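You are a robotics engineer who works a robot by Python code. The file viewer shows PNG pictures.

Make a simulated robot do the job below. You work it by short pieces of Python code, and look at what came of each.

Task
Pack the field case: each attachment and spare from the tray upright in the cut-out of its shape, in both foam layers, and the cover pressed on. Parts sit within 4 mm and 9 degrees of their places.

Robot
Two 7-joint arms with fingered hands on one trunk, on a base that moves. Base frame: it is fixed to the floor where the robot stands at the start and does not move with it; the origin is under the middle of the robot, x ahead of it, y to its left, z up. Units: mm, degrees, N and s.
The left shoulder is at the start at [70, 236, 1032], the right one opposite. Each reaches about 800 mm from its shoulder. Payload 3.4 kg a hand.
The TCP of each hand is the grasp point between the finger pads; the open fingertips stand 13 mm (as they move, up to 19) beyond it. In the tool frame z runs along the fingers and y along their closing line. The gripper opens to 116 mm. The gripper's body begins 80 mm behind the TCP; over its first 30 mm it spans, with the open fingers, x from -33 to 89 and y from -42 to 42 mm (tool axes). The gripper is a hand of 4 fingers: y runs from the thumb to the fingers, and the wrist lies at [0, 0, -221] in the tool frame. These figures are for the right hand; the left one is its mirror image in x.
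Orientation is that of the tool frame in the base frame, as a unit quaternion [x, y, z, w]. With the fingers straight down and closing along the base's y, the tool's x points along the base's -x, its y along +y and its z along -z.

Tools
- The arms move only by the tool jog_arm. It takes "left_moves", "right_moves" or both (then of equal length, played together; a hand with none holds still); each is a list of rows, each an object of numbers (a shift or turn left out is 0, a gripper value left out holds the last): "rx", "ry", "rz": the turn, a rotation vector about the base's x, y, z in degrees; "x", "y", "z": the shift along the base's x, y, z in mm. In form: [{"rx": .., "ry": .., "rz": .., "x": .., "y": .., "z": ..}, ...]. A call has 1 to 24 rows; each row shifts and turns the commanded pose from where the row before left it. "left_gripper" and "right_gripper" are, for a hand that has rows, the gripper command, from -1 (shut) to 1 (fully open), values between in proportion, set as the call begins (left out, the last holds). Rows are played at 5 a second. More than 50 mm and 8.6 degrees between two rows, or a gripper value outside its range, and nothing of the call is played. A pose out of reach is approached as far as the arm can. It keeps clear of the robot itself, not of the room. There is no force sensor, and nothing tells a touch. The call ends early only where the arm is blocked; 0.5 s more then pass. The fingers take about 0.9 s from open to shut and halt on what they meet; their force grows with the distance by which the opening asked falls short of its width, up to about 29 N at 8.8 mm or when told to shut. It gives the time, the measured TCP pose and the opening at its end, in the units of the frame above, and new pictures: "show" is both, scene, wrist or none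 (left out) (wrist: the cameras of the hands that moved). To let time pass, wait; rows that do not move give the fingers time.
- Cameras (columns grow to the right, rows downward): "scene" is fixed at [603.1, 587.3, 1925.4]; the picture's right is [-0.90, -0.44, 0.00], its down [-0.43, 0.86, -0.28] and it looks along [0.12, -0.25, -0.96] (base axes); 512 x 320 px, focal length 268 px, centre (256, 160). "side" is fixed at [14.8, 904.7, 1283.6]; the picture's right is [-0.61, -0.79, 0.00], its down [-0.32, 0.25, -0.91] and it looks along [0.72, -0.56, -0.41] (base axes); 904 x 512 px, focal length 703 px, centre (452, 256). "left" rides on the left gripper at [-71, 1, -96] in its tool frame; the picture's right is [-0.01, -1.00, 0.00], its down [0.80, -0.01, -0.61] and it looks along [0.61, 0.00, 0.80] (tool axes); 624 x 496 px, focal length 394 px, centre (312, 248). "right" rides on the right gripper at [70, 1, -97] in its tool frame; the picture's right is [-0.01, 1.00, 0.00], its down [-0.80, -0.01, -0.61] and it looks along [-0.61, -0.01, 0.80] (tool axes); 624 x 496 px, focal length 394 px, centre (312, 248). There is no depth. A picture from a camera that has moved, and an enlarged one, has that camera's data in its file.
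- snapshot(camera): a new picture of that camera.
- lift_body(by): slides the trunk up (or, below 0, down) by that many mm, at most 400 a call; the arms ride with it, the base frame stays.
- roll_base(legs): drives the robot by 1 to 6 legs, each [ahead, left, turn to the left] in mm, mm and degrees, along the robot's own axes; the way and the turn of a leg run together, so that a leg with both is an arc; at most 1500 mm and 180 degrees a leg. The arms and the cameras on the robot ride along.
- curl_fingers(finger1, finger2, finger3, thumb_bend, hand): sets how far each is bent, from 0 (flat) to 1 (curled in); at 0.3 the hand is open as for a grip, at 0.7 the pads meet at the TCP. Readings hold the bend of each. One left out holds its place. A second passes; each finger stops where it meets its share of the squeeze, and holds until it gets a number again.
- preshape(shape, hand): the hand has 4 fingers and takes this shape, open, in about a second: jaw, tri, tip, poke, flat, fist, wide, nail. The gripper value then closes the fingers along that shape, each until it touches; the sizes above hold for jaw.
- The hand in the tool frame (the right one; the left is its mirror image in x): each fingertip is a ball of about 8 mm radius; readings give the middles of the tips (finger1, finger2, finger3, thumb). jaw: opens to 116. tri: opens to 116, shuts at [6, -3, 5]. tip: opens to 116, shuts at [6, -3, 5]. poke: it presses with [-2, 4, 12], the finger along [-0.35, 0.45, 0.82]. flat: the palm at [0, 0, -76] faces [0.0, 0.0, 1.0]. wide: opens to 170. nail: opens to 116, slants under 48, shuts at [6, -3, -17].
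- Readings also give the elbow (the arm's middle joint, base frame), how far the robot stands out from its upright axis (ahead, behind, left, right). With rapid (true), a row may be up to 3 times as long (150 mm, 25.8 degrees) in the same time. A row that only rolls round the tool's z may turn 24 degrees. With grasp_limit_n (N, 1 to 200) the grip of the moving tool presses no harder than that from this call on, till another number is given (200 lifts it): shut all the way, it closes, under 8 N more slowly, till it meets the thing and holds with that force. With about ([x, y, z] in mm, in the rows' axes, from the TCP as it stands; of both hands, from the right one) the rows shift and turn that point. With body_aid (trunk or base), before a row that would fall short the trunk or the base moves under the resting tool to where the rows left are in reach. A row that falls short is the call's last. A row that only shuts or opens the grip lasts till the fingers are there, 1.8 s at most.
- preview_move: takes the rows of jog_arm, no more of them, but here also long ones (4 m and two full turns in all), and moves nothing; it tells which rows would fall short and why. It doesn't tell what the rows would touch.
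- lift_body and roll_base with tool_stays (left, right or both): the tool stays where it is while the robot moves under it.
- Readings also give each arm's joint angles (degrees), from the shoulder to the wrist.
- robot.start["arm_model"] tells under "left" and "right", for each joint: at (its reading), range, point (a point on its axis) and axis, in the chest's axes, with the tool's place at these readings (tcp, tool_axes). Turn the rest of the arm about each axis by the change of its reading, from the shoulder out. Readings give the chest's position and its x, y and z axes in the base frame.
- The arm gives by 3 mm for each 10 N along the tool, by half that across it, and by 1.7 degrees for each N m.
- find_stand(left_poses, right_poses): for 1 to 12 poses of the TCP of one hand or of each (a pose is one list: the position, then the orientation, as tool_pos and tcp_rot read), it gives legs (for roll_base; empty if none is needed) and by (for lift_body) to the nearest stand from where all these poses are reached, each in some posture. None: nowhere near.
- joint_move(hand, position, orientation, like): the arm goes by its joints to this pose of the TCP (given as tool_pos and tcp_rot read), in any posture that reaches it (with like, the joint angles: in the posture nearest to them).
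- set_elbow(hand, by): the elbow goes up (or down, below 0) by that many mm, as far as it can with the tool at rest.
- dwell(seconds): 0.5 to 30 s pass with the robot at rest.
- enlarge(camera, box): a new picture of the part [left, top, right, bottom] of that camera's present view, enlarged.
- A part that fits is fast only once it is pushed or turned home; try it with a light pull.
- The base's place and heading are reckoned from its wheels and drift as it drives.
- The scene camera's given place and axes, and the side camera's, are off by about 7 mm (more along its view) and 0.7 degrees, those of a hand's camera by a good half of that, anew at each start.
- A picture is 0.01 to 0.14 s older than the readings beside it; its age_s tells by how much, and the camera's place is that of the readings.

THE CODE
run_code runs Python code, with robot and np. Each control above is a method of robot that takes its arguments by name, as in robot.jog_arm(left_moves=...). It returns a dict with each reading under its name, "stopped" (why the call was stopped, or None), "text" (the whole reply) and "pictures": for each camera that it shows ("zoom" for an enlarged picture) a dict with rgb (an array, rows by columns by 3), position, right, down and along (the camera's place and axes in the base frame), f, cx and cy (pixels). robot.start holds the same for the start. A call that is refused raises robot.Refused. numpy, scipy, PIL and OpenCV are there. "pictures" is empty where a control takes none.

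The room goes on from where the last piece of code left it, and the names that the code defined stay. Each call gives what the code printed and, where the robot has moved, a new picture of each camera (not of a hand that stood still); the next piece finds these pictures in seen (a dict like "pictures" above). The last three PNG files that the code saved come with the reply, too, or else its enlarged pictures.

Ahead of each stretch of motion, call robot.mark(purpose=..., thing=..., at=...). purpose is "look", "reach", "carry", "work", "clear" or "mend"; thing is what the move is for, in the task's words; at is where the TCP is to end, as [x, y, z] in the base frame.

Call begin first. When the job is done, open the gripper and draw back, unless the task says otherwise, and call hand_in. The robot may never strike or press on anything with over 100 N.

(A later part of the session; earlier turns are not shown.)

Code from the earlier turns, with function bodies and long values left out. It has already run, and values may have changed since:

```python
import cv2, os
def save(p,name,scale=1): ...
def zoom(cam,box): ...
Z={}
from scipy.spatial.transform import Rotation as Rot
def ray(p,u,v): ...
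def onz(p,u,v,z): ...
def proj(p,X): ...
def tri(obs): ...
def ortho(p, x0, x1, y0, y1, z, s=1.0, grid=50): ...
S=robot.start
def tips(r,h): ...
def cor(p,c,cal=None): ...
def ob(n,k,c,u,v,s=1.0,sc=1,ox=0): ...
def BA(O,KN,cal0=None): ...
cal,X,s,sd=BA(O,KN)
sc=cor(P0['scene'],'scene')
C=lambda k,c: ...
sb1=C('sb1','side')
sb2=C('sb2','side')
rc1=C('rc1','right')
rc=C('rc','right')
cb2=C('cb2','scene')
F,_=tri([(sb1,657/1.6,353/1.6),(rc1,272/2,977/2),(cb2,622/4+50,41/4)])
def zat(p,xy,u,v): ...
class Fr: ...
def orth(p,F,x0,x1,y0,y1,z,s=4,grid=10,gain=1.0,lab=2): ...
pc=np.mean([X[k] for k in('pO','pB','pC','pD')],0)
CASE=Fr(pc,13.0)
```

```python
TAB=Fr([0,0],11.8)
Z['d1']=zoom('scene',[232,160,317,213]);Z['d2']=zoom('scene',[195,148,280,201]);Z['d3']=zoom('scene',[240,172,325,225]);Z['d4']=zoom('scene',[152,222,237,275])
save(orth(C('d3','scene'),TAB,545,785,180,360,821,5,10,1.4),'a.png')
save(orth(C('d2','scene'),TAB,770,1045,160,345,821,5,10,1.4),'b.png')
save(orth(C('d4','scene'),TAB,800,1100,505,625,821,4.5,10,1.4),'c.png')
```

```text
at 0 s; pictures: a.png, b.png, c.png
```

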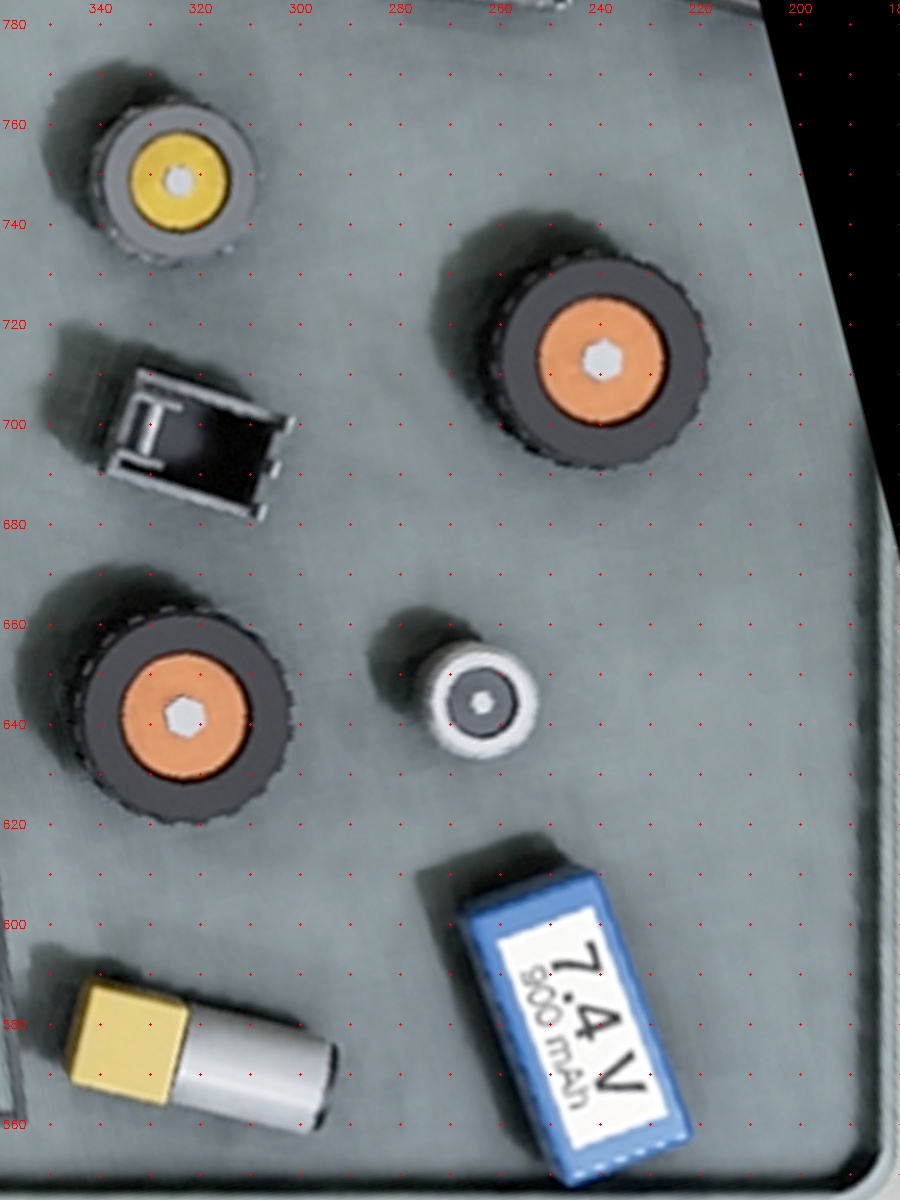

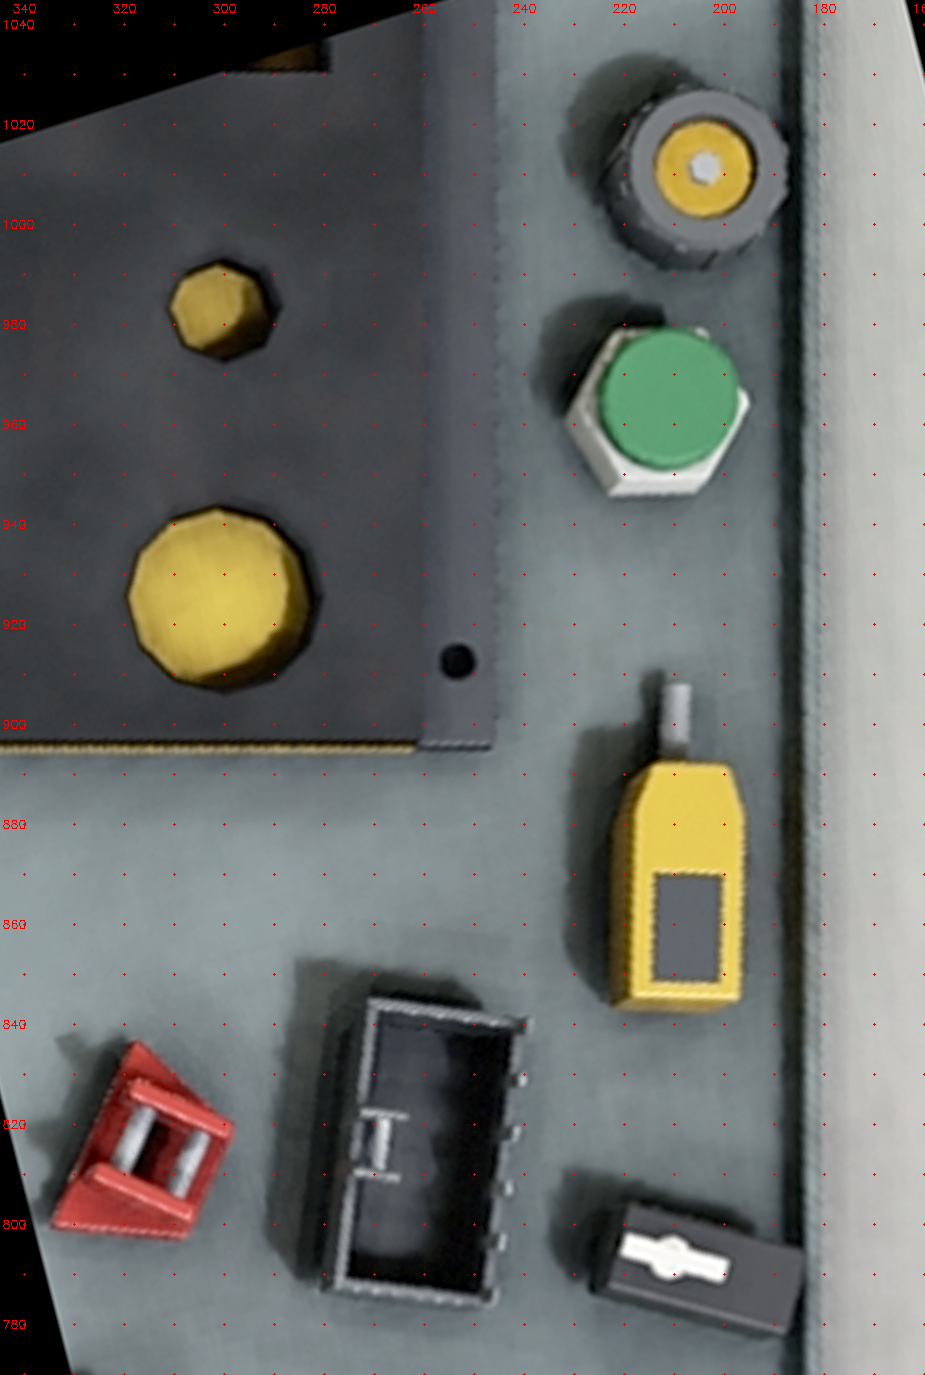

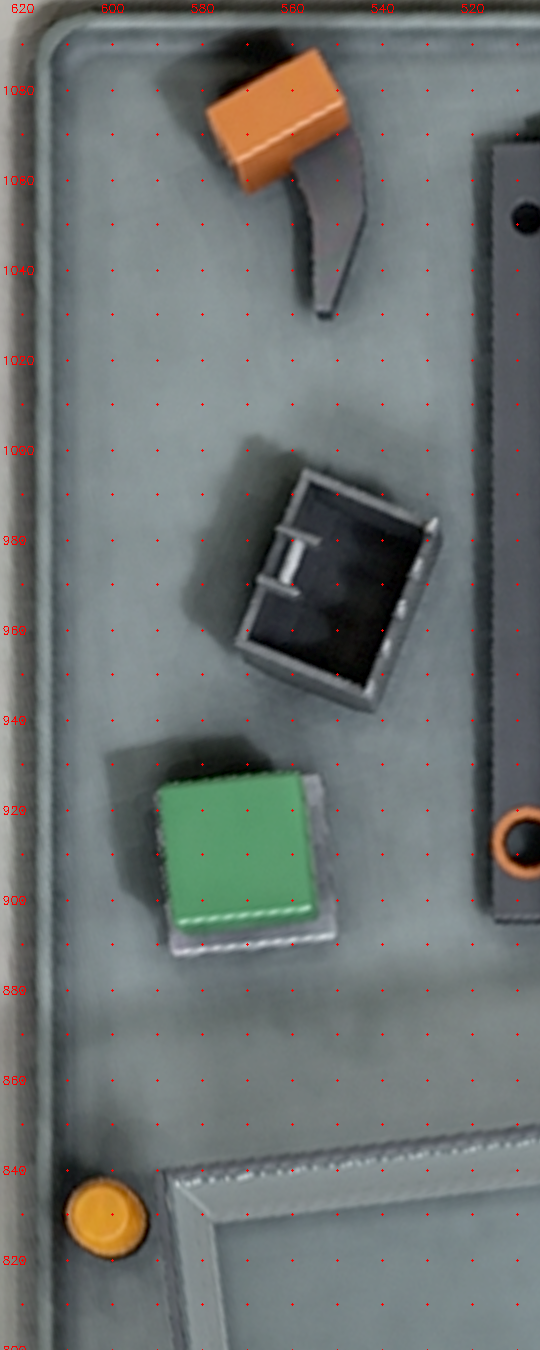

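```python
Z['cv']=zoom('side',[170,280,520,512]);save((255*(Z['cv']['rgb']/255.)**(1/1.3)).astype(np.uint8),'a.png',1.6)
Z['cs']=zoom('scene',[205,203,315,280]);save(Z['cs'],'b.png',2.8)
Z['up']=zoom('side',[180,250,380,363]);save((255*(Z['up']['rgb']/255.)**(1/1.5)).astype(np.uint8),'c.png',1.6)
```

```text
at 0 s; pictures: a.png, b.png, c.png
```

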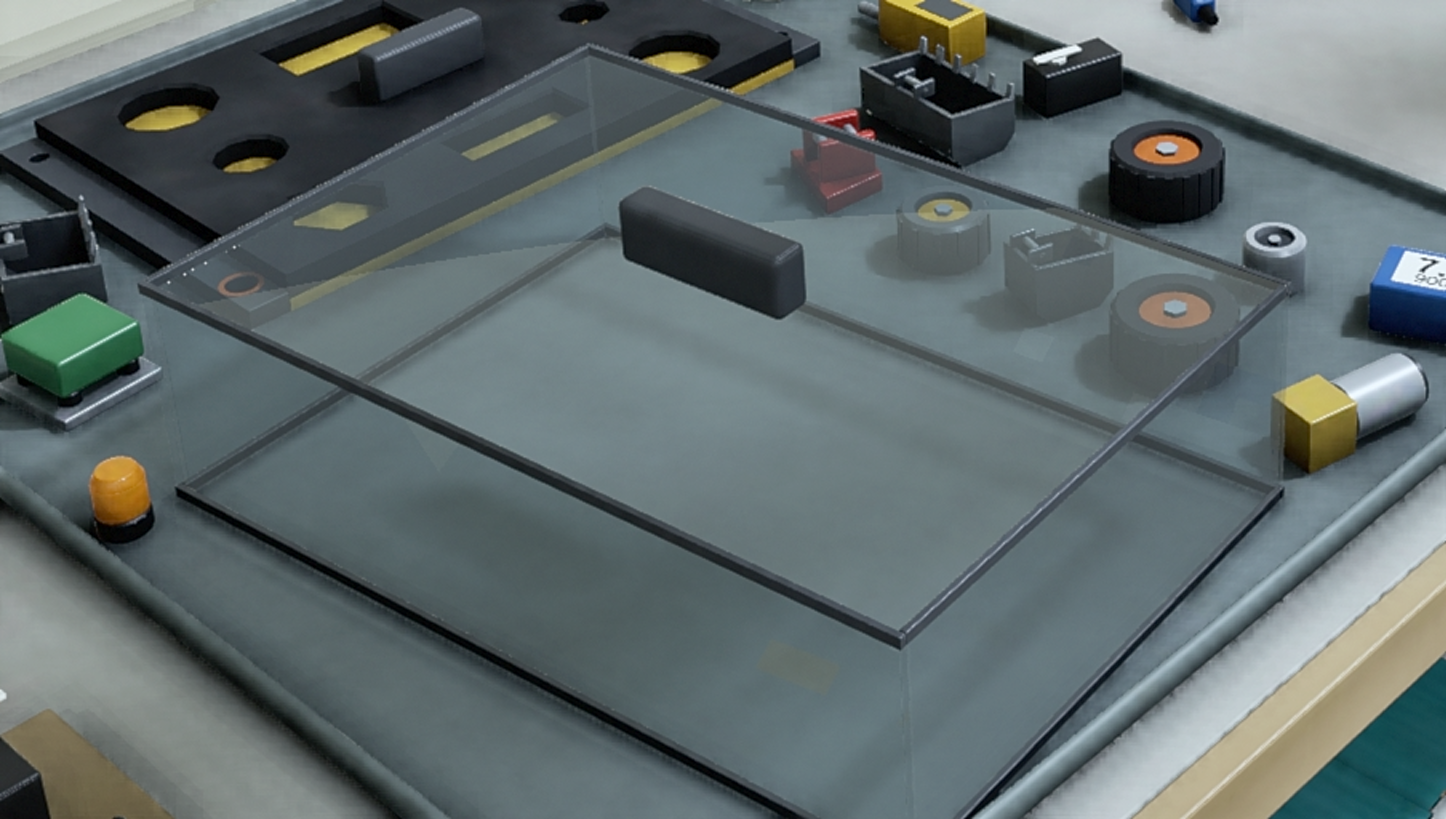

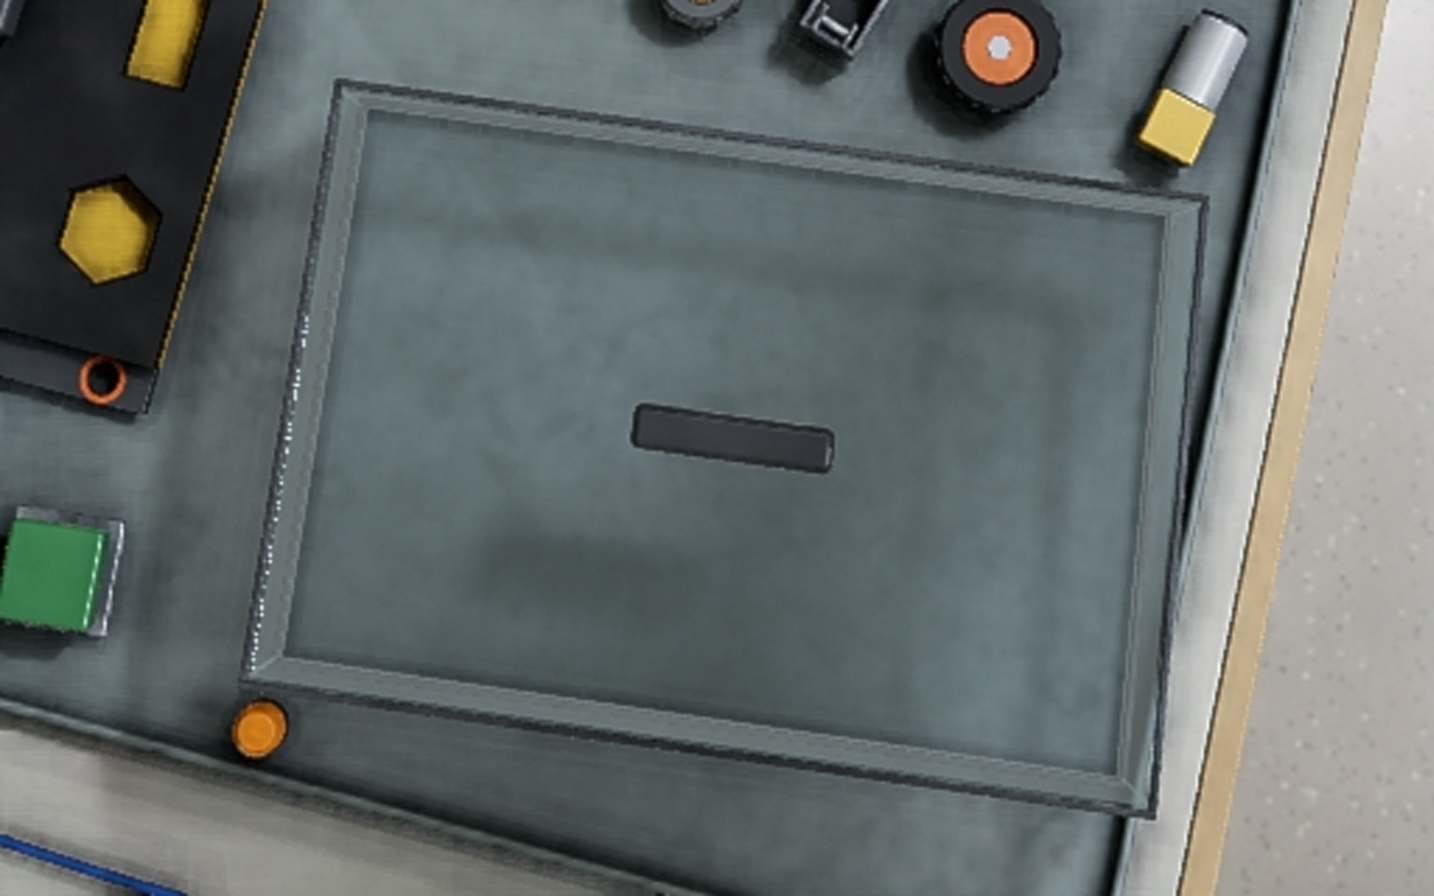

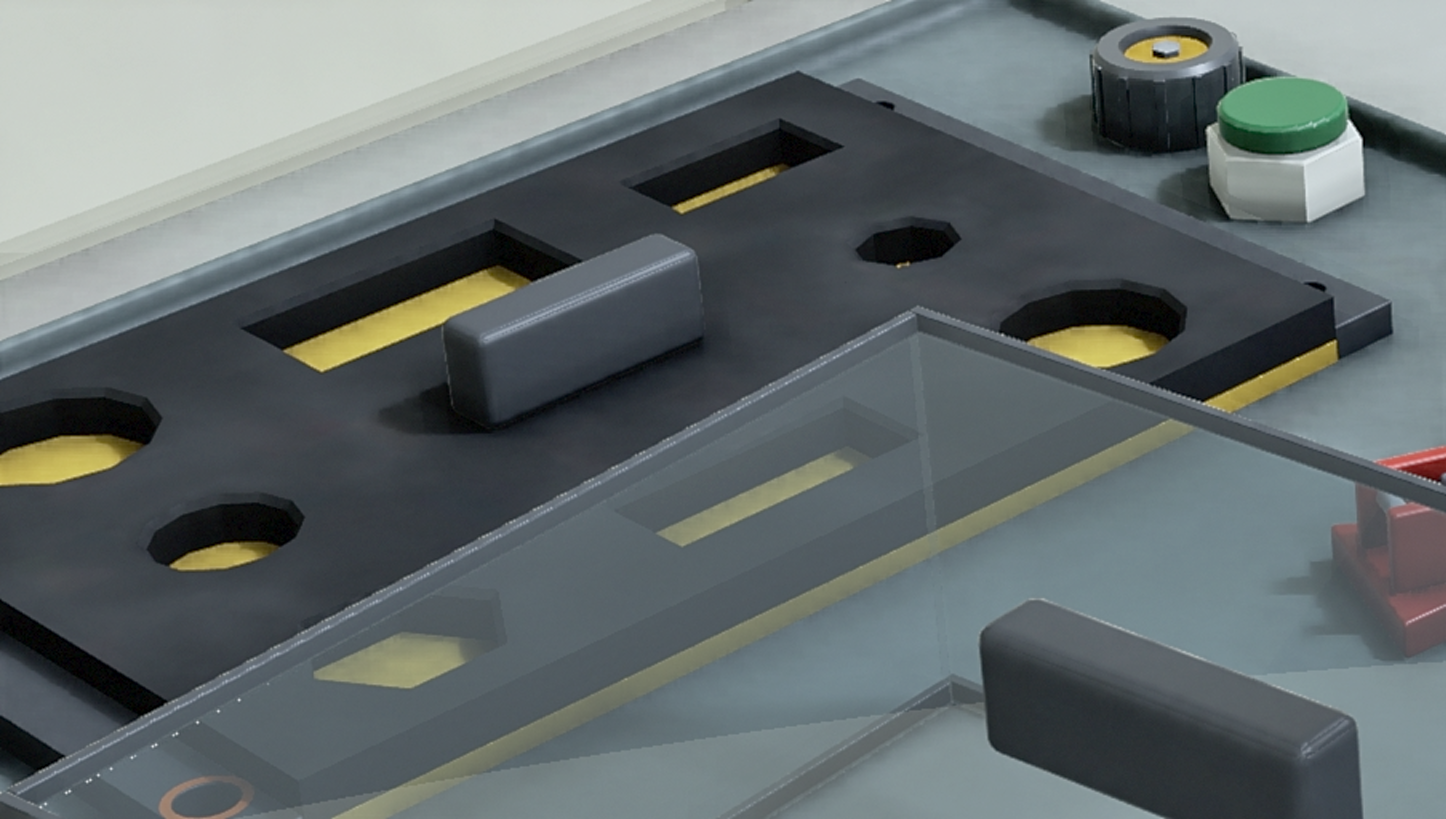

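```python
cv=C('cv','side');cs=C('cs','scene');up=C('up','side');c2=C('c2','scene')
cor4=[tri([(cv,a/1.6,b/1.6),(cs,c/2.8,d/2.8)]) for a,b,c,d in [(590,44,337,80),(1293,283,1209,198),(902,637,1155,817),(138,286,241,684)]]
for p,e in cor4:print(TAB.l(p),e)
Q=np.array([p for p,e in cor4]);print([np.linalg.norm(Q[i]-Q[i-1]) for i in range(4)],'centre',TAB.l(Q.mean(0)),np.degrees(np.arctan2(*(TAB.l(Q[0]+Q[3])-TAB.l(Q[1]+Q[2]))[1::-1])))
print('bottom',zat(cv,Q[3],177/1.6,497/1.6),zat(cv,Q[1],1284/1.6,497/1.6))
print('handle',TAB.l(tri([(cv,787/1.6,260/1.6),(cs,827/2.8,468/2.8)])[0]),TAB.l(tri([(cv,647/1.6,187/1.6),(cs,640/2.8,406/2.8)])[0]))
print('up handle',TAB.l(tri([(up,484/1.6,340/1.6),(c2,433/2,411/2)])[0]),TAB.l(tri([(up,657/1.6,235/1.6),(c2,439/2,320/2)])[0]))
A=tri([(up,799/1.6,71/1.6),(c2,363/2,138/2)]);print('foam corner',TAB.l(A[0]),A[1])
A=tri([(up,1392/1.6,302/1.6),(c2,650/2,186/2)]);print('strip corner',TAB.l(A[0]),A[1],zat(up,A[0],1392/1.6,335/1.6))
A=tri([(up,1334/1.6,298/1.6),(c2,642/2,210/2)]);print('foam corner',TAB.l(A[0]),A[1],zat(up,A[0],1337/1.6,340/1.6),zat(up,A[0],1338/1.6,358/1.6))
Z['e1']=zoom('scene',[165,158,250,211]);Z['e2']=zoom('scene',[160,190,245,243])
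UP0=Fr(TAB.w([982,380.5,0]),11.8)
a=orth(C('e1','scene'),UP0,-100,100,-150,150,815.5,4.5,10,1.8);b=orth(C('e2','scene'),UP0,-100,100,-150,150,815.5,4.5,10,1.8)
a[:,:520]=b[:,:520];save(a,'a.png')
```

```text
[854.78 394.38 880.66] [0.1, 0.1]
[568.4  360.39 881.28] [0.4, 0.4]
[546.69 548.45 880.86] [0.1, 0.1]
[832.88 582.92 879.34] [0.7, 0.7]
[np.float64(189.80667953657934), np.float64(288.38423195143105), np.float64(189.31805244412593), np.float64(288.26513363125997)] centre [700.69 471.53 880.53] 6.817849708559822
bottom 802.1429658636024 803.1029355852581
handle [669.34 471.91 901.45] [731.66 469.56 901.39]
up handle [976.55 405.1  838.05] [989.25 355.25 837.78]
foam corner [1071.78  259.41  816.73] [0.1, 0.1]
strip corner [897.57 244.08 809.96] [0.0, 0.0] 802.3532144185054
foam corner [896.89 260.59 817.45] [0.1, 0.1] 807.8619429795904 803.733079649336
at 0 s; pictures: a.png
```

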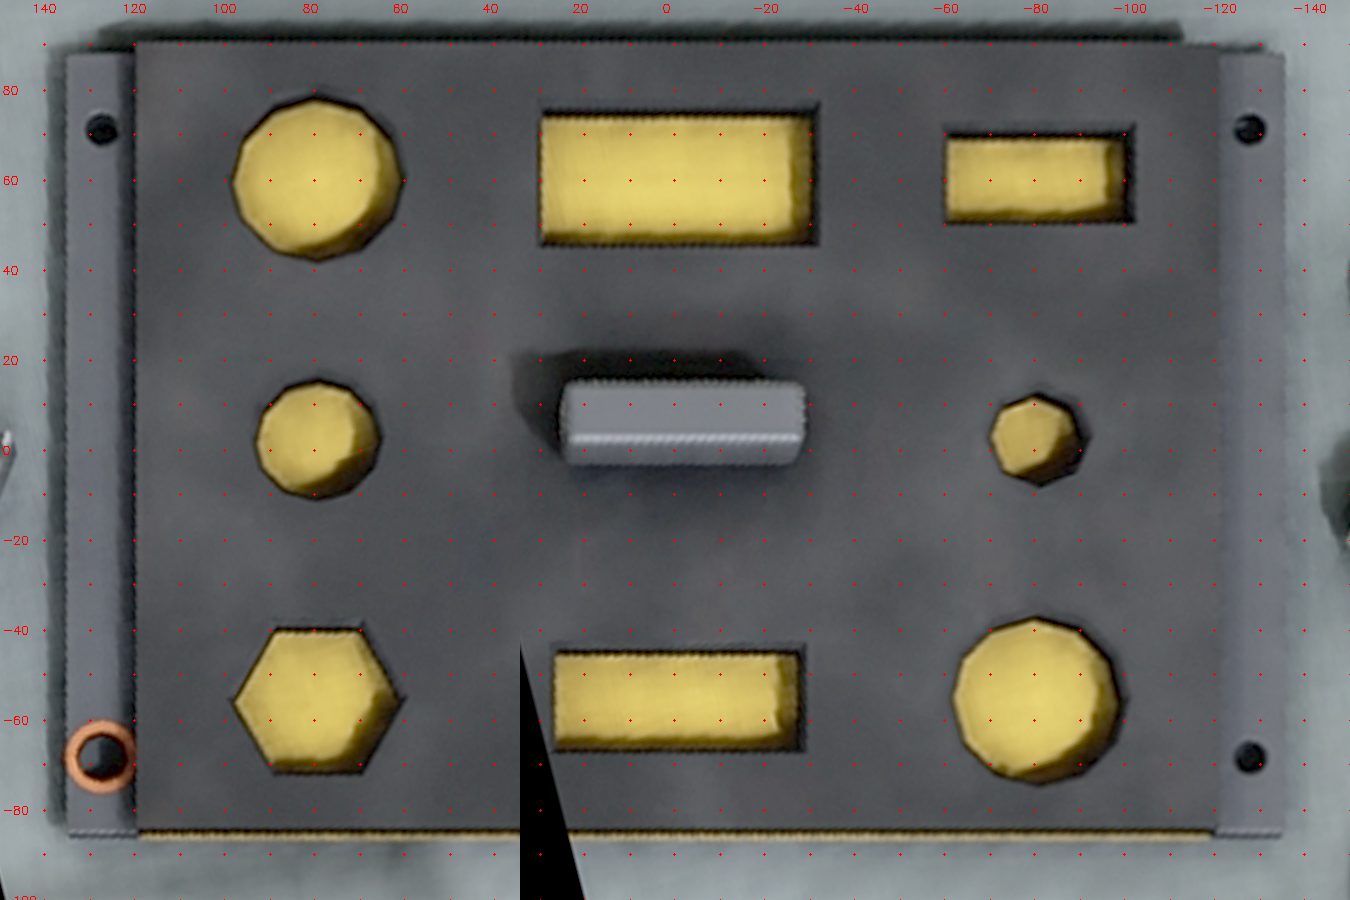

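```python
p1=C('p1','side');p2=C('p2','side');p3=C('p3','side')
def t2_(p,u,v,o,px,py):
    x1,y1,s={'a':(785,360,5),'b':(1045,345,5),'c':(1100,625,4.5)}[o]
    W=TAB.w([x1-py/s,y1-px/s,821]);uv=proj(sc,W)
    Xx,e=tri([(p,u/1.6,v/1.6),(sc,*uv)]);return TAB.l(Xx).round(1),e[0]
L={'hammer':[(p1,572,216,'b',625,1000),(p1,668,172,'b',741,1000),(p1,376,124,'b',651,763),(p1,442,95,'b',731,765),(p1,325,163,'b',676,684)],
'servo':[(p1,835,351,'b',607,1283),(p1,1042,289,'b',785,1330),(p1,975,246,'b',807,1252),(p1,771,311,'b',629,1203)],
'wbucket':[(p1,577,463,'b',333,1290),(p1,326,331,'b',369,996),(p1,748,412,'b',492,1305),(p1,735,370,'b',490,1297)],
'coupler':[(p1,233,683,'b',50,1222),(p1,385,616,'b',188,1236),(p1,137,556,'b',136,1040),(p1,215,533,'b',95,1168),(p1,365,507,'b',192,1219),(p1,318,447,'b',232,1125)],
'battery':[(p2,1300,325,'a',570,1185),(p2,850,245,'a',467,913),(p2,906,138,'a',598,869),(p2,1346,218,'a',695,1138)],
'motor':[(p2,692,626,'a',68,1081),(p2,816,570,'a',168,1104),(p2,708,491,'a',190,1003),(p2,583,548,'a',91,980)],
'ripper':[(p3,200,173,'c',207,111),(p3,289,179,'c',236,160),(p3,415,81,'c',346,98),(p3,326,73,'c',317,49),(p3,527,299,'c',316,312),(p3,526,214,'c',366,210),(p3,466,181,'c',358,148)],
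'mbucket':[(p3,682,455,'c',234,643),(p3,953,412,'c',366,700),(p3,645,305,'c',305,467),(p3,899,227,'c',433,522)],
'compactor':[(p3,842,686,'c',172,922),(p3,1057,568,'c',313,909),(p3,902,491,'c',300,772),(p3,679,607,'c',157,787),(p3,1120,698,'c',336,936)]}
for k,v in L.items():
    print(k)
    for a in v: print('  ',*t2_(*a))
for k in('wA','wB','sA','sB','id'):print(k,TAB.l(X[k]))
print('rim',t2_(p2,1200,560,'a',400,1192))
```

```text
hammer
   [844.2 220.6 825.2] 0.4
   [844.8 197.7 824. ] 0.3
   [891.7 215.1 823.9] 0.4
   [891.8 199.5 823.3] 0.2
   [910.7 207.3 808.3] 0.4
servo
   [788.1 223.7 822.4] 0.2
   [778.7 187.9 821.8] 0.4
   [794.6 184.  822.3] 0.1
   [804.3 219.4 821.9] 0.0
wbucket
   [786.6 279.5 827.5] 0.1
   [845.1 271.8 825.6] 0.3
   [783.9 247.1 823.3] 0.0
   [784.9 248.7 830.4] 0.1
coupler
   [801.3 333.7 810.6] 0.3
   [798.8 306.1 810. ] 0.2
   [838.3 316.4 809.6] 0.0
   [810.7 326.7 827.7] 0.1
   [800.7 307.4 827.2] 0.0
   [819.2 299.1 826.7] 0.4
battery
   [548.4 246.4 822.7] 0.2
   [602.2 266.5 821.8] 0.3
   [611.2 240.5 821.8] 0.1
   [557.4 221.2 822.2] 0.2
motor
   [568.9 346.4 822.9] 0.2
   [564.6 326.7 822.1] 0.3
   [584.3 321.9 821.7] 0.3
   [588.6 341.5 822. ] 0.7
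ripper
   [1073.8  578.4  825.4] 0.1
   [1062.8  571.8  825.7] 0.3
   [1076.7  547.6  825.4] 0.1
   [1087.7  554.4  825.6] 0.3
   [1033.6  555.8  811. ] 0.1
   [1056.6  544.6  810.5] 0.1
   [1070.2  546.2  811.4] 0.0
mbucket
   [955.9 572.3 826.2] 0.2
   [943.7 543.2 823.5] 0.3
   [995.  556.7 825.6] 0.1
   [981.8 528.1 829.4] 0.1
compactor
   [893.9 585.6 825.9] 0.7
   [897.2 555.  825.8] 0.0
   [927.6 558.1 825.7] 0.2
   [924.1 589.3 826. ] 0.2
   [894.4 551.6 806.4] 0.0
wA [713.19 239.57 823.36]
wB [641.79 323.36 823.74]
sA [1012.19  203.46  820.19]
sB [748.8  324.49 821.53]
id [644.37 263.88 822.11]
rim (array([543.7, 277.1, 806.3]), 0.9)
at 0 s; pictures: none, as the robot has not moved
```

```python
R0=Rot.from_quat([0,1,0,0])
def Rpsi(psi): return Rot.from_euler('z',psi-90,degrees=True)*R0   # psi: direction of tool y in base frame
def stand(theta,us,vs):
    # theta: clockwise turn from facing the table; shoulder at (us,vs) in TAB
    hd=11.8-theta;c=TAB.w([us,vs,0])-Rot.from_euler('z',hd,degrees=True).apply([70,236,0]);return Fr(c,hd)
def test(st,seq,cam0=None):
    p=np.array(S['left_tool_pos']);az=0;rows=[]
    for (u,v,z,camaz) in seq:   # camaz: camera direction in TAB frame, unwrapped
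        q=st.l(TAB.w([u,v,z]));a=camaz+11.8-st.a
        d=q-p;rows.append(dict(x=d[0],y=d[1],z=d[2],rz=a-az));p=q;az=a
    return robot.preview_move(left_moves=rows)
st=stand(45,465,60);print(st.o,st.a,TAB.l(st.o))
r=test(st,[(713,240,900,90),(713,240,820,90),(713,240,900,90),(829,-307,900,0),(829,-307,825,0),(829,-307,900,0),(642,323,920,90),(642,323,820,90),(642,323,920,90),(580,244,820,110),(580,244,920,110),(575,320,820,90),(700,471,930,90),(700,471,890,90),(965,213,900,90),(965,213,820,90),(1012,203,820,90)])
print(r['text'])
```

```text
[255.11  -5.32   0.  ] -33.2 [248.63 -57.38   0.  ]
left hand would fall short: row 2, 7, 8, 9, 10, 11, 12, 13, 14, 15 (row 2: joint 2, 6 at its end (1 is at the shoulder); short by 41.0 mm and 0.0 degrees; another posture of the arm reaches the last pose; with body_aid the robot looks for a place from which the rows are in reach)
left fingertips at the last pose, as now bent (base frame): [[293.0, 690.0, 815.0], [320.0, 663.0, 815.0], [413.0, 756.0, 815.0], [386.0, 783.0, 815.0]]
at 0 s; pictures: scene, side
```

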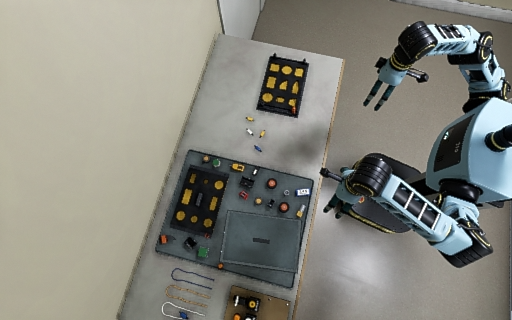

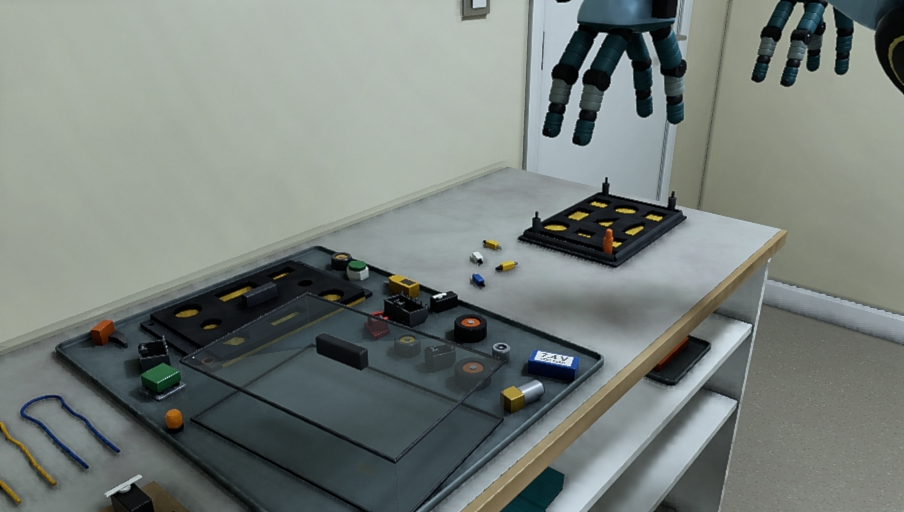

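```python
AM=S['arm_model']['left'];Pn=np.array(AM['point']);Ax=np.array(AM['axis']);Ax/=np.linalg.norm(Ax,axis=1)[:,None];Q0=np.array(AM['at']);RG=np.array(AM['range'])
T0=np.array(AM['tcp']);RT0=np.array(AM['tool_axes']).T
def rod(a,t):
    K=np.array([[0,-a[2],a[1]],[a[2],0,-a[0]],[-a[1],a[0],0]]);return np.eye(3)+np.sin(t)*K+(1-np.cos(t))*K@K
def fk(q):
    R=np.eye(3);t=np.zeros(3);pts=[];axs=[]
    for i in range(7):
        pts.append(R@Pn[i]+t);axs.append(R@Ax[i])
        Ri=rod(Ax[i],np.radians(q[i]-Q0[i]));t=t+R@(Pn[i]-Ri@Pn[i]);R=R@Ri
    return R@T0+t,R@RT0,np.array(pts),np.array(axs)
p,R,pts,axs=fk(np.zeros(7));print(p,R,pts,axs,sep='\n')
print([(j,round(np.linalg.norm(fk([0,0,0,j,0,0,0])[2][5]-pts[1]))) for j in (2,10,20,30,40,60,90,120,144)])
```

```text
[  69.51  235.78 -797.82]
[[ 0.  1.  0.]
 [ 1. -0.  0.]
 [ 0.  0. -1.]]
[[  67.4   167.8     0.5 ]
 [  67.4   234.7     0.6 ]
 [  67.64  234.76  -81.41]
 [  96.77  235.01 -272.82]
 [  68.37  235.17 -370.05]
 [  68.9   235.4  -576.42]
 [  69.06  235.58 -631.42]]
[[ 0. -1. -0.]
 [ 1.  0.  0.]
 [-0. -0.  1.]
 [-0. -1. -0.]
 [-0. -0.  1.]
 [-0. -1. -0.]
 [-0. -0.  1.]]
[(2, 578), (10, 580), (20, 578), (30, 572), (40, 562), (60, 529), (90, 449), (120, 339), (144, 235)]
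at 0 s; pictures: none, as the robot has not moved
```

```python
SH=np.array([67.4,234.7,0.6]);EL=np.array([29.,0,-273.4]);FO=np.array([-28.4,0,-303.6])
def iks(W,Rt,n=72):
    # all postures for wrist W (chest frame); returns list of (swivel,q,elbow)
    d=W-SH;D=np.linalg.norm(d)
    if D>579 or D<236:return []
    js=np.linspace(12,144,265);Ds=[np.linalg.norm(EL+rod([0,-1,0],np.radians(j))@FO) for j in js[::8]]
    j4=np.interp(-D,-np.array(Ds),js[::8]);R4=rod([0,-1,0],np.radians(j4));w=EL+R4@FO
    a=w/np.linalg.norm(w);b=EL-a*(EL@a);b/=np.linalg.norm(b);A=np.array([a,b,np.cross(a,b)]).T
    e=d/D;dn=np.array([0,0,-1.])+e*e[2];dn/=np.linalg.norm(dn);sd_=np.cross(e,dn);out=[]
    for ph in np.arange(-180,180,360/n):
        f=dn*np.cos(np.radians(ph))+sd_*np.sin(np.radians(ph));Rs=np.array([e,f,np.cross(e,f)]).T@A.T
        a1,a2,a3=Rot.from_matrix(Rs).as_euler('YXZ',degrees=True)
        Rw=(Rs@R4).T@Rt@np.array([[0,1,0],[1,0,0],[0,0,-1.]]).T
        b1,b2,b3=Rot.from_matrix(Rw).as_euler('ZYZ',degrees=True)
        for s_ in ([-a1,a2,a3],[-a1+180,180-a2,a3+180]):
            for w_ in ([b1,-b2,b3],[b1+180,b2,b3+180]):
                q=(np.array(s_+[j4]+w_)+180)%360-180
                out.append((ph,q,SH+Rs@EL,np.min(np.minimum(q-RG[:,0],RG[:,1]-q)[:6])))
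    return out
import warnings;warnings.filterwarnings('ignore')
TG={'wA':(713,240),'wB':(642,323),'nb':(696,319),'wb':(814,259),'cp':(815,316),'hm':(875,208),'bat':(580,244),'mot':(573,320),'idl':(644,264),'srv':(791,204),'hex':(963,212),'sA':(1012,203),'sB':(749,324),'cov':(700,471),'c++':(826,-148),'c+-':(830,-308),'c-+':(710,-150),'c--':(713,-310)}
def report(st,lift,TG=TG):
    for k,(u,v) in TG.items():
        o=[]
        for z in ((890,990) if k=='cov' else (822,900)):
            W=st.l(TAB.w([u,v,z+221]))-[0,0,1032+lift]
            s_=[x for x in iks(W,R0.as_matrix(),36) if x[3]>6 and x[1][5]>0]
            o.append(sorted({int(x[0]) for x in s_ if x[1][1]<90}));o.append(sorted({int(x[0]) for x in s_ if x[1][1]>=90}))
        f=lambda l:(f'{l[0]}..{l[-1]}({len(l)})' if l else '-')
        print(k,round(np.linalg.norm(W[:2]-SH[:2])),'A',f(o[0]),f(o[2]),' B',f(o[1]),f(o[3]))
for th,us,vs,lift in ((45,465,30,130),(25,420,30,130)):
    print(th,us,vs,lift);report(stand(th,us,vs),lift)
```

```text
45 465 30 130
wA 326 A -170..60(15) -160..-70(10)  B -180..170(10) -
wB 343 A -150..60(13) -150..-70(9)  B -180..170(8) -140..-120(3)
nb 371 A -160..60(14) -160..60(12)  B -180..170(10) -140..-130(2)
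wb 419 A -180..70(19) -170..60(13)  B -180..170(17) -180..170(14)
cp 454 A -170..70(18) -170..60(13)  B -180..170(18) -180..170(18)
hm 449 A -180..170(21) -180..70(15)  B -180..170(18) -180..170(14)
bat 243 A -150..60(13) -  B -180..-130(6) -
mot 310 A -140..60(12) -150..-70(9)  B -180..-130(6) -140..-120(3)
idl 296 A -160..60(14) -160..-70(10)  B -180..170(8) -
srv 372 A -180..70(17) -170..60(13)  B -180..170(14) 60..160(11)
hex 532 A -150..110(22) -180..170(24)  B -180..170(7) -180..170(13)
sA 576 A - -140..130(23)  B - -
sB 410 A -160..70(17) -160..60(12)  B -180..170(12) -180..170(11)
cov 500 A -140..50(11) -140..-70(8)  B -180..170(13) -180..170(10)
c++ 405 A 50..110(7) 60..110(6)  B 130..140(2) 110..140(4)
c+- 500 A -30..130(12) 50..130(9)  B - -
c-+ 307 A 50..110(7) 70..100(4)  B 120..140(3) 110..140(4)
c-- 423 A 40..130(10) 60..130(8)  B - -
25 420 30 130
wA 363 A -180..170(19) -180..70(13)  B -180..170(13) 70..160(10)
wB 369 A -170..70(16) -170..60(13)  B -180..170(13) 70..160(10)
nb 402 A -180..70(17) -170..70(14)  B -180..170(15) 60..170(12)
wb 458 A -160..90(21) -180..170(17)  B -180..170(10) 70..170(11)
cp 490 A -170..100(23) -180..170(20)  B -180..170(11) -180..170(14)
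hm 491 A -150..110(22) -160..100(18)  B -180..170(6) 110..170(7)
bat 269 A -170..60(15) -160..-70(10)  B -180..170(7) -
mot 329 A -170..60(15) -160..-70(10)  B -180..170(9) -
idl 326 A -180..70(17) -170..-70(11)  B -180..170(12) 80..140(7)
srv 412 A -160..90(19) -180..80(16)  B 100..170(8) 70..160(10)
hex 575 A - -140..130(23)  B - -
sA 620 A - -  B - -
sB 443 A -180..170(21) -180..70(15)  B -180..170(17) -180..170(13)
cov 524 A -170..70(18) -170..-60(12)  B -180..170(19) -180..170(19)
c++ 446 A 40..130(10) 60..120(7)  B - -
c+- 534 A 30..130(11) 30..140(12)  B - -
c-+ 344 A 50..120(8) 70..120(6)  B - 120..120(1)
c-- 451 A 40..140(11) 60..140(9)  B - -
at 0 s; pictures: none, as the robot has not moved
```

```python
for th,us,vs,lift in ((45,465,0,220),(45,465,0,280),(30,430,0,220)):
    print(th,us,vs,lift);report(stand(th,us,vs),lift)
```

```text
45 465 0 220
wA 346 A -170..70(20) -160..60(14)  B -180..170(11) -180..170(11)
wB 369 A -150..70(18) -150..60(13)  B -180..170(9) -180..170(8)
nb 395 A -160..70(19) -150..60(15)  B -180..170(10) -180..170(11)
wb 436 A -180..90(23) -170..70(18)  B -180..170(14) -180..170(16)
cp 473 A -180..90(23) -170..70(20)  B -180..170(16) -180..170(18)
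hm 462 A -140..160(21) -180..170(23)  B -180..170(9) -180..170(18)
bat 270 A -150..70(18) -150..60(13)  B -170..170(7) -180..-130(6)
mot 338 A -140..70(17) -140..60(12)  B -180..170(8) -180..-130(6)
idl 320 A -160..70(19) -150..60(13)  B -180..170(9) -180..170(8)
srv 386 A -180..80(22) -180..70(19)  B -180..170(13) -180..170(14)
hex 543 A - -140..120(22)  B - -
sA 586 A - -  B - -
sB 432 A -160..80(20) -160..70(17)  B -180..170(12) -180..170(13)
cov 527 A -130..60(9) -130..50(12)  B -140..150(15) -180..170(21)
c++ 393 A -130..120(12) -130..110(9)  B - 130..150(3)
c+- 480 A -30..130(12) -30..130(12)  B - -
c-+ 290 A 30..110(9) 50..100(6)  B - 120..140(3)
c-- 399 A 30..130(11) 40..120(9)  B - -
45 465 0 280
wA 346 A -170..80(17) -170..70(20)  B -180..170(6) -180..170(11)
wB 369 A -150..80(13) -150..70(18)  B -170..-150(3) -180..170(9)
nb 395 A -160..80(14) -160..70(19)  B -180..110(4) -180..170(11)
wb 436 A -110..170(19) -180..80(22)  B 70..170(4) -180..170(14)
cp 473 A -90..170(20) -170..80(21)  B 50..170(5) -180..170(16)
hm 462 A -110..150(22) -180..170(26)  B - -180..170(15)
bat 270 A -150..70(8) -150..60(17)  B -170..-150(3) -170..170(6)
mot 338 A -140..80(9) -140..70(17)  B -150..-140(2) -180..170(8)
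idl 320 A -160..80(15) -160..70(19)  B -180..170(5) -180..170(9)
srv 386 A -120..170(19) -180..80(22)  B -180..170(4) -180..170(13)
hex 543 A - -110..160(23)  B - -
sA 586 A - -  B - -
sB 432 A -170..90(15) -160..70(19)  B -180..100(4) -180..170(12)
cov 527 A -140..80(9) -130..60(15)  B -150..120(13) -180..170(22)
c++ 393 A -130..130(15) -130..120(12)  B - -
c+- 480 A -130..130(16) -30..130(12)  B - -
c-+ 290 A 40..120(9) 30..110(9)  B - -
c-- 399 A 30..130(11) 30..130(11)  B - -
30 430 0 220
wA 373 A -180..170(23) -180..70(17)  B -180..170(14) -180..170(14)
wB 388 A -170..80(21) -170..70(18)  B -180..170(12) -180..170(13)
nb 417 A -180..80(22) -170..70(18)  B -180..170(14) -180..170(16)
wb 465 A -140..120(22) -180..170(25)  B 130..160(4) -180..170(16)
cp 500 A -130..140(23) -180..170(25)  B - -180..170(15)
hm 494 A -130..130(22) -150..110(22)  B - -180..170(7)
bat 288 A -170..70(20) -160..60(14)  B -180..170(10) -180..170(8)
mot 352 A -160..70(19) -160..60(14)  B -180..170(10) -180..170(9)
idl 342 A -180..70(21) -170..70(16)  B -180..170(11) -180..170(12)
srv 417 A -140..100(20) -180..170(22)  B -180..170(7) -180..170(15)
hex 576 A - -  B - -
sA 619 A - -  B - -
sB 457 A -180..170(24) -180..80(22)  B -180..170(14) -180..170(18)
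cov 544 A -170..90(22) -160..60(18)  B -180..170(18) -180..170(21)
c++ 426 A -30..130(12) 40..120(9)  B - -
c+- 507 A 30..130(11) 30..130(11)  B - -
c-+ 320 A 30..120(10) 50..110(7)  B - 130..130(1)
c-- 422 A 30..130(11) 40..130(10)  B - -
at 0 s; pictures: none, as the robot has not moved
```

```python
def twist(dx,dy,dth):
    t=np.radians(dth)
    if abs(t)<1e-6:return [float(dx),float(dy),0.]
    V=np.array([[np.sin(t)/t,-(1-np.cos(t))/t],[(1-np.cos(t))/t,np.sin(t)/t]]);a=np.linalg.solve(V,[dx,dy]);return [float(a[0]),float(a[1]),float(dth)]
def leg_to(r,st):
    x,y,h=r['robot x, y, heading'];l=Fr([x,y],h).l(st.o);return twist(l[0],l[1],st.a-h)
def brief(r,h='left'):
    print('t',r['clock'],'stop',r['stopped'],'tcp',np.array(r[h+'_tool_pos']),'gap',r[h+'_finger_gap'],'q',np.round(r[h+'_joint angles']),'elb',np.round(r[h+'_elbow']),'base',r['robot x, y, heading'],'chest z',r['chest position'][2])
M=stand(45,440,0);print(M.o,leg_to(S,M))
robot.mark(purpose='reach',thing='big spare wheel on the tray',at=[649,380,820])
r=robot.preshape(shape='tri',hand='left');print(r['text'])
Z['tri_s']=zoom('side',[520,10,710,160]);save(Z['tri_s'],'a.png')
Z['tri_l']=robot.snapshot(camera='left')['pictures']['left'];TRI0=r
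r=robot.lift_body(by=220);brief(r)
r=robot.roll_base(legs=[leg_to(r,M)]);print(r['text']);R_=r
```

```text
[242.9  -69.17   0.  ] [256.860485616895, 5.599155688541871, -33.2]
clock: 0.9
left_tool_pos: [442.6, 376.3, 1134.7]
left_tcp_rot: [0.0, 1.0, -0.001, -0.001]
left_finger_gap: 116.0
left_shape: tri
left_bend: [0.3, 0.3, 0.3, 0.3]
left_fingertips: [[-18.2, 65.9, 5.3], [19.0, 66.1, 5.5], [18.9, -66.3, 5.2], [-19.7, -66.1, 5.0]]
left_joint angles: [-16.1, 142.6, 28.2, 68.0, -42.8, 108.3, -82.7]
left_elbow: [153.8, 391.0, 1240.8]
right_tool_pos: [457.5, 7.3, 1141.7]
right_tcp_rot: [0.001, 1.0, -0.001, -0.002]
right_finger_gap: 115.7
right_shape: jaw
right_bend: [0.3, 0.3, 0.3, 0.3]
right_fingertips: [[19.3, 66.2, 5.5], [-18.5, 65.3, 4.2], [-19.1, -66.8, 5.0], [19.9, -66.1, 5.7]]
right_joint angles: [134.6, -4.9, -99.5, 39.7, 130.0, -115.1, -40.0]
right_elbow: [263.2, -182.9, 1218.3]
trunk travel left (down, up): [-538.0, 402.0]
robot x, y, heading: [-1.4, -2.1, 0.0]
stands out: [537.0, 263.0, 467.0, 292.0]
chest position: [2.9, 1.1, 1032.0]
chest axes: [[1.0, 0.0, -0.0025], [0.0, 1.0, -0.0014], [0.0025, 0.0014, 1.0]]
t 4.2 stop None tcp [ 442.6  377.  1352.5] gap 116.0 q [-16. 143.  28.  68. -43. 108. -83.] elb [ 157.  390. 1460.] base [-1.4, -2.1, 0.0] chest z 1250.4
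clock: 6.8
left_tool_pos: [834.9, -0.3, 1353.0]
left_tcp_rot: [0.288, 0.958, -0.001, -0.002]
left_finger_gap: 116.0
left_shape: tri
left_bend: [0.3, 0.3, 0.3, 0.3]
left_fingertips: [[-18.2, 65.9, 5.3], [19.0, 66.1, 5.5], [18.9, -66.3, 5.2], [-19.7, -66.1, 5.0]]
left_joint angles: [-16.2, 142.9, 28.1, 67.8, -42.6, 108.3, -82.8]
left_elbow: [600.0, 171.9, 1463.6]
right_tool_pos: [645.8, -315.5, 1360.1]
right_tcp_rot: [0.288, 0.958, 0.0, -0.002]
right_finger_gap: 115.7
right_shape: jaw
right_bend: [0.3, 0.3, 0.3, 0.3]
right_fingertips: [[19.3, 66.2, 5.5], [-18.5, 65.3, 4.2], [-19.1, -66.8, 5.0], [19.9, -66.1, 5.7]]
right_joint angles: [134.6, -5.5, -99.8, 38.6, 130.1, -115.5, -40.5]
right_elbow: [378.7, -364.6, 1438.6]
trunk travel left (down, up): [-757.0, 183.0]
robot x, y, heading: [260.3, -68.9, -33.9]
stands out: [540.0, 263.0, 466.0, 292.0]
chest position: [262.9, -69.6, 1250.5]
chest axes: [[0.8339, -0.552, -0.004], [0.552, 0.8339, -0.0012], [0.004, -0.0012, 1.0]]
at 7 s; pictures: scene, right, left, side, a.png
```

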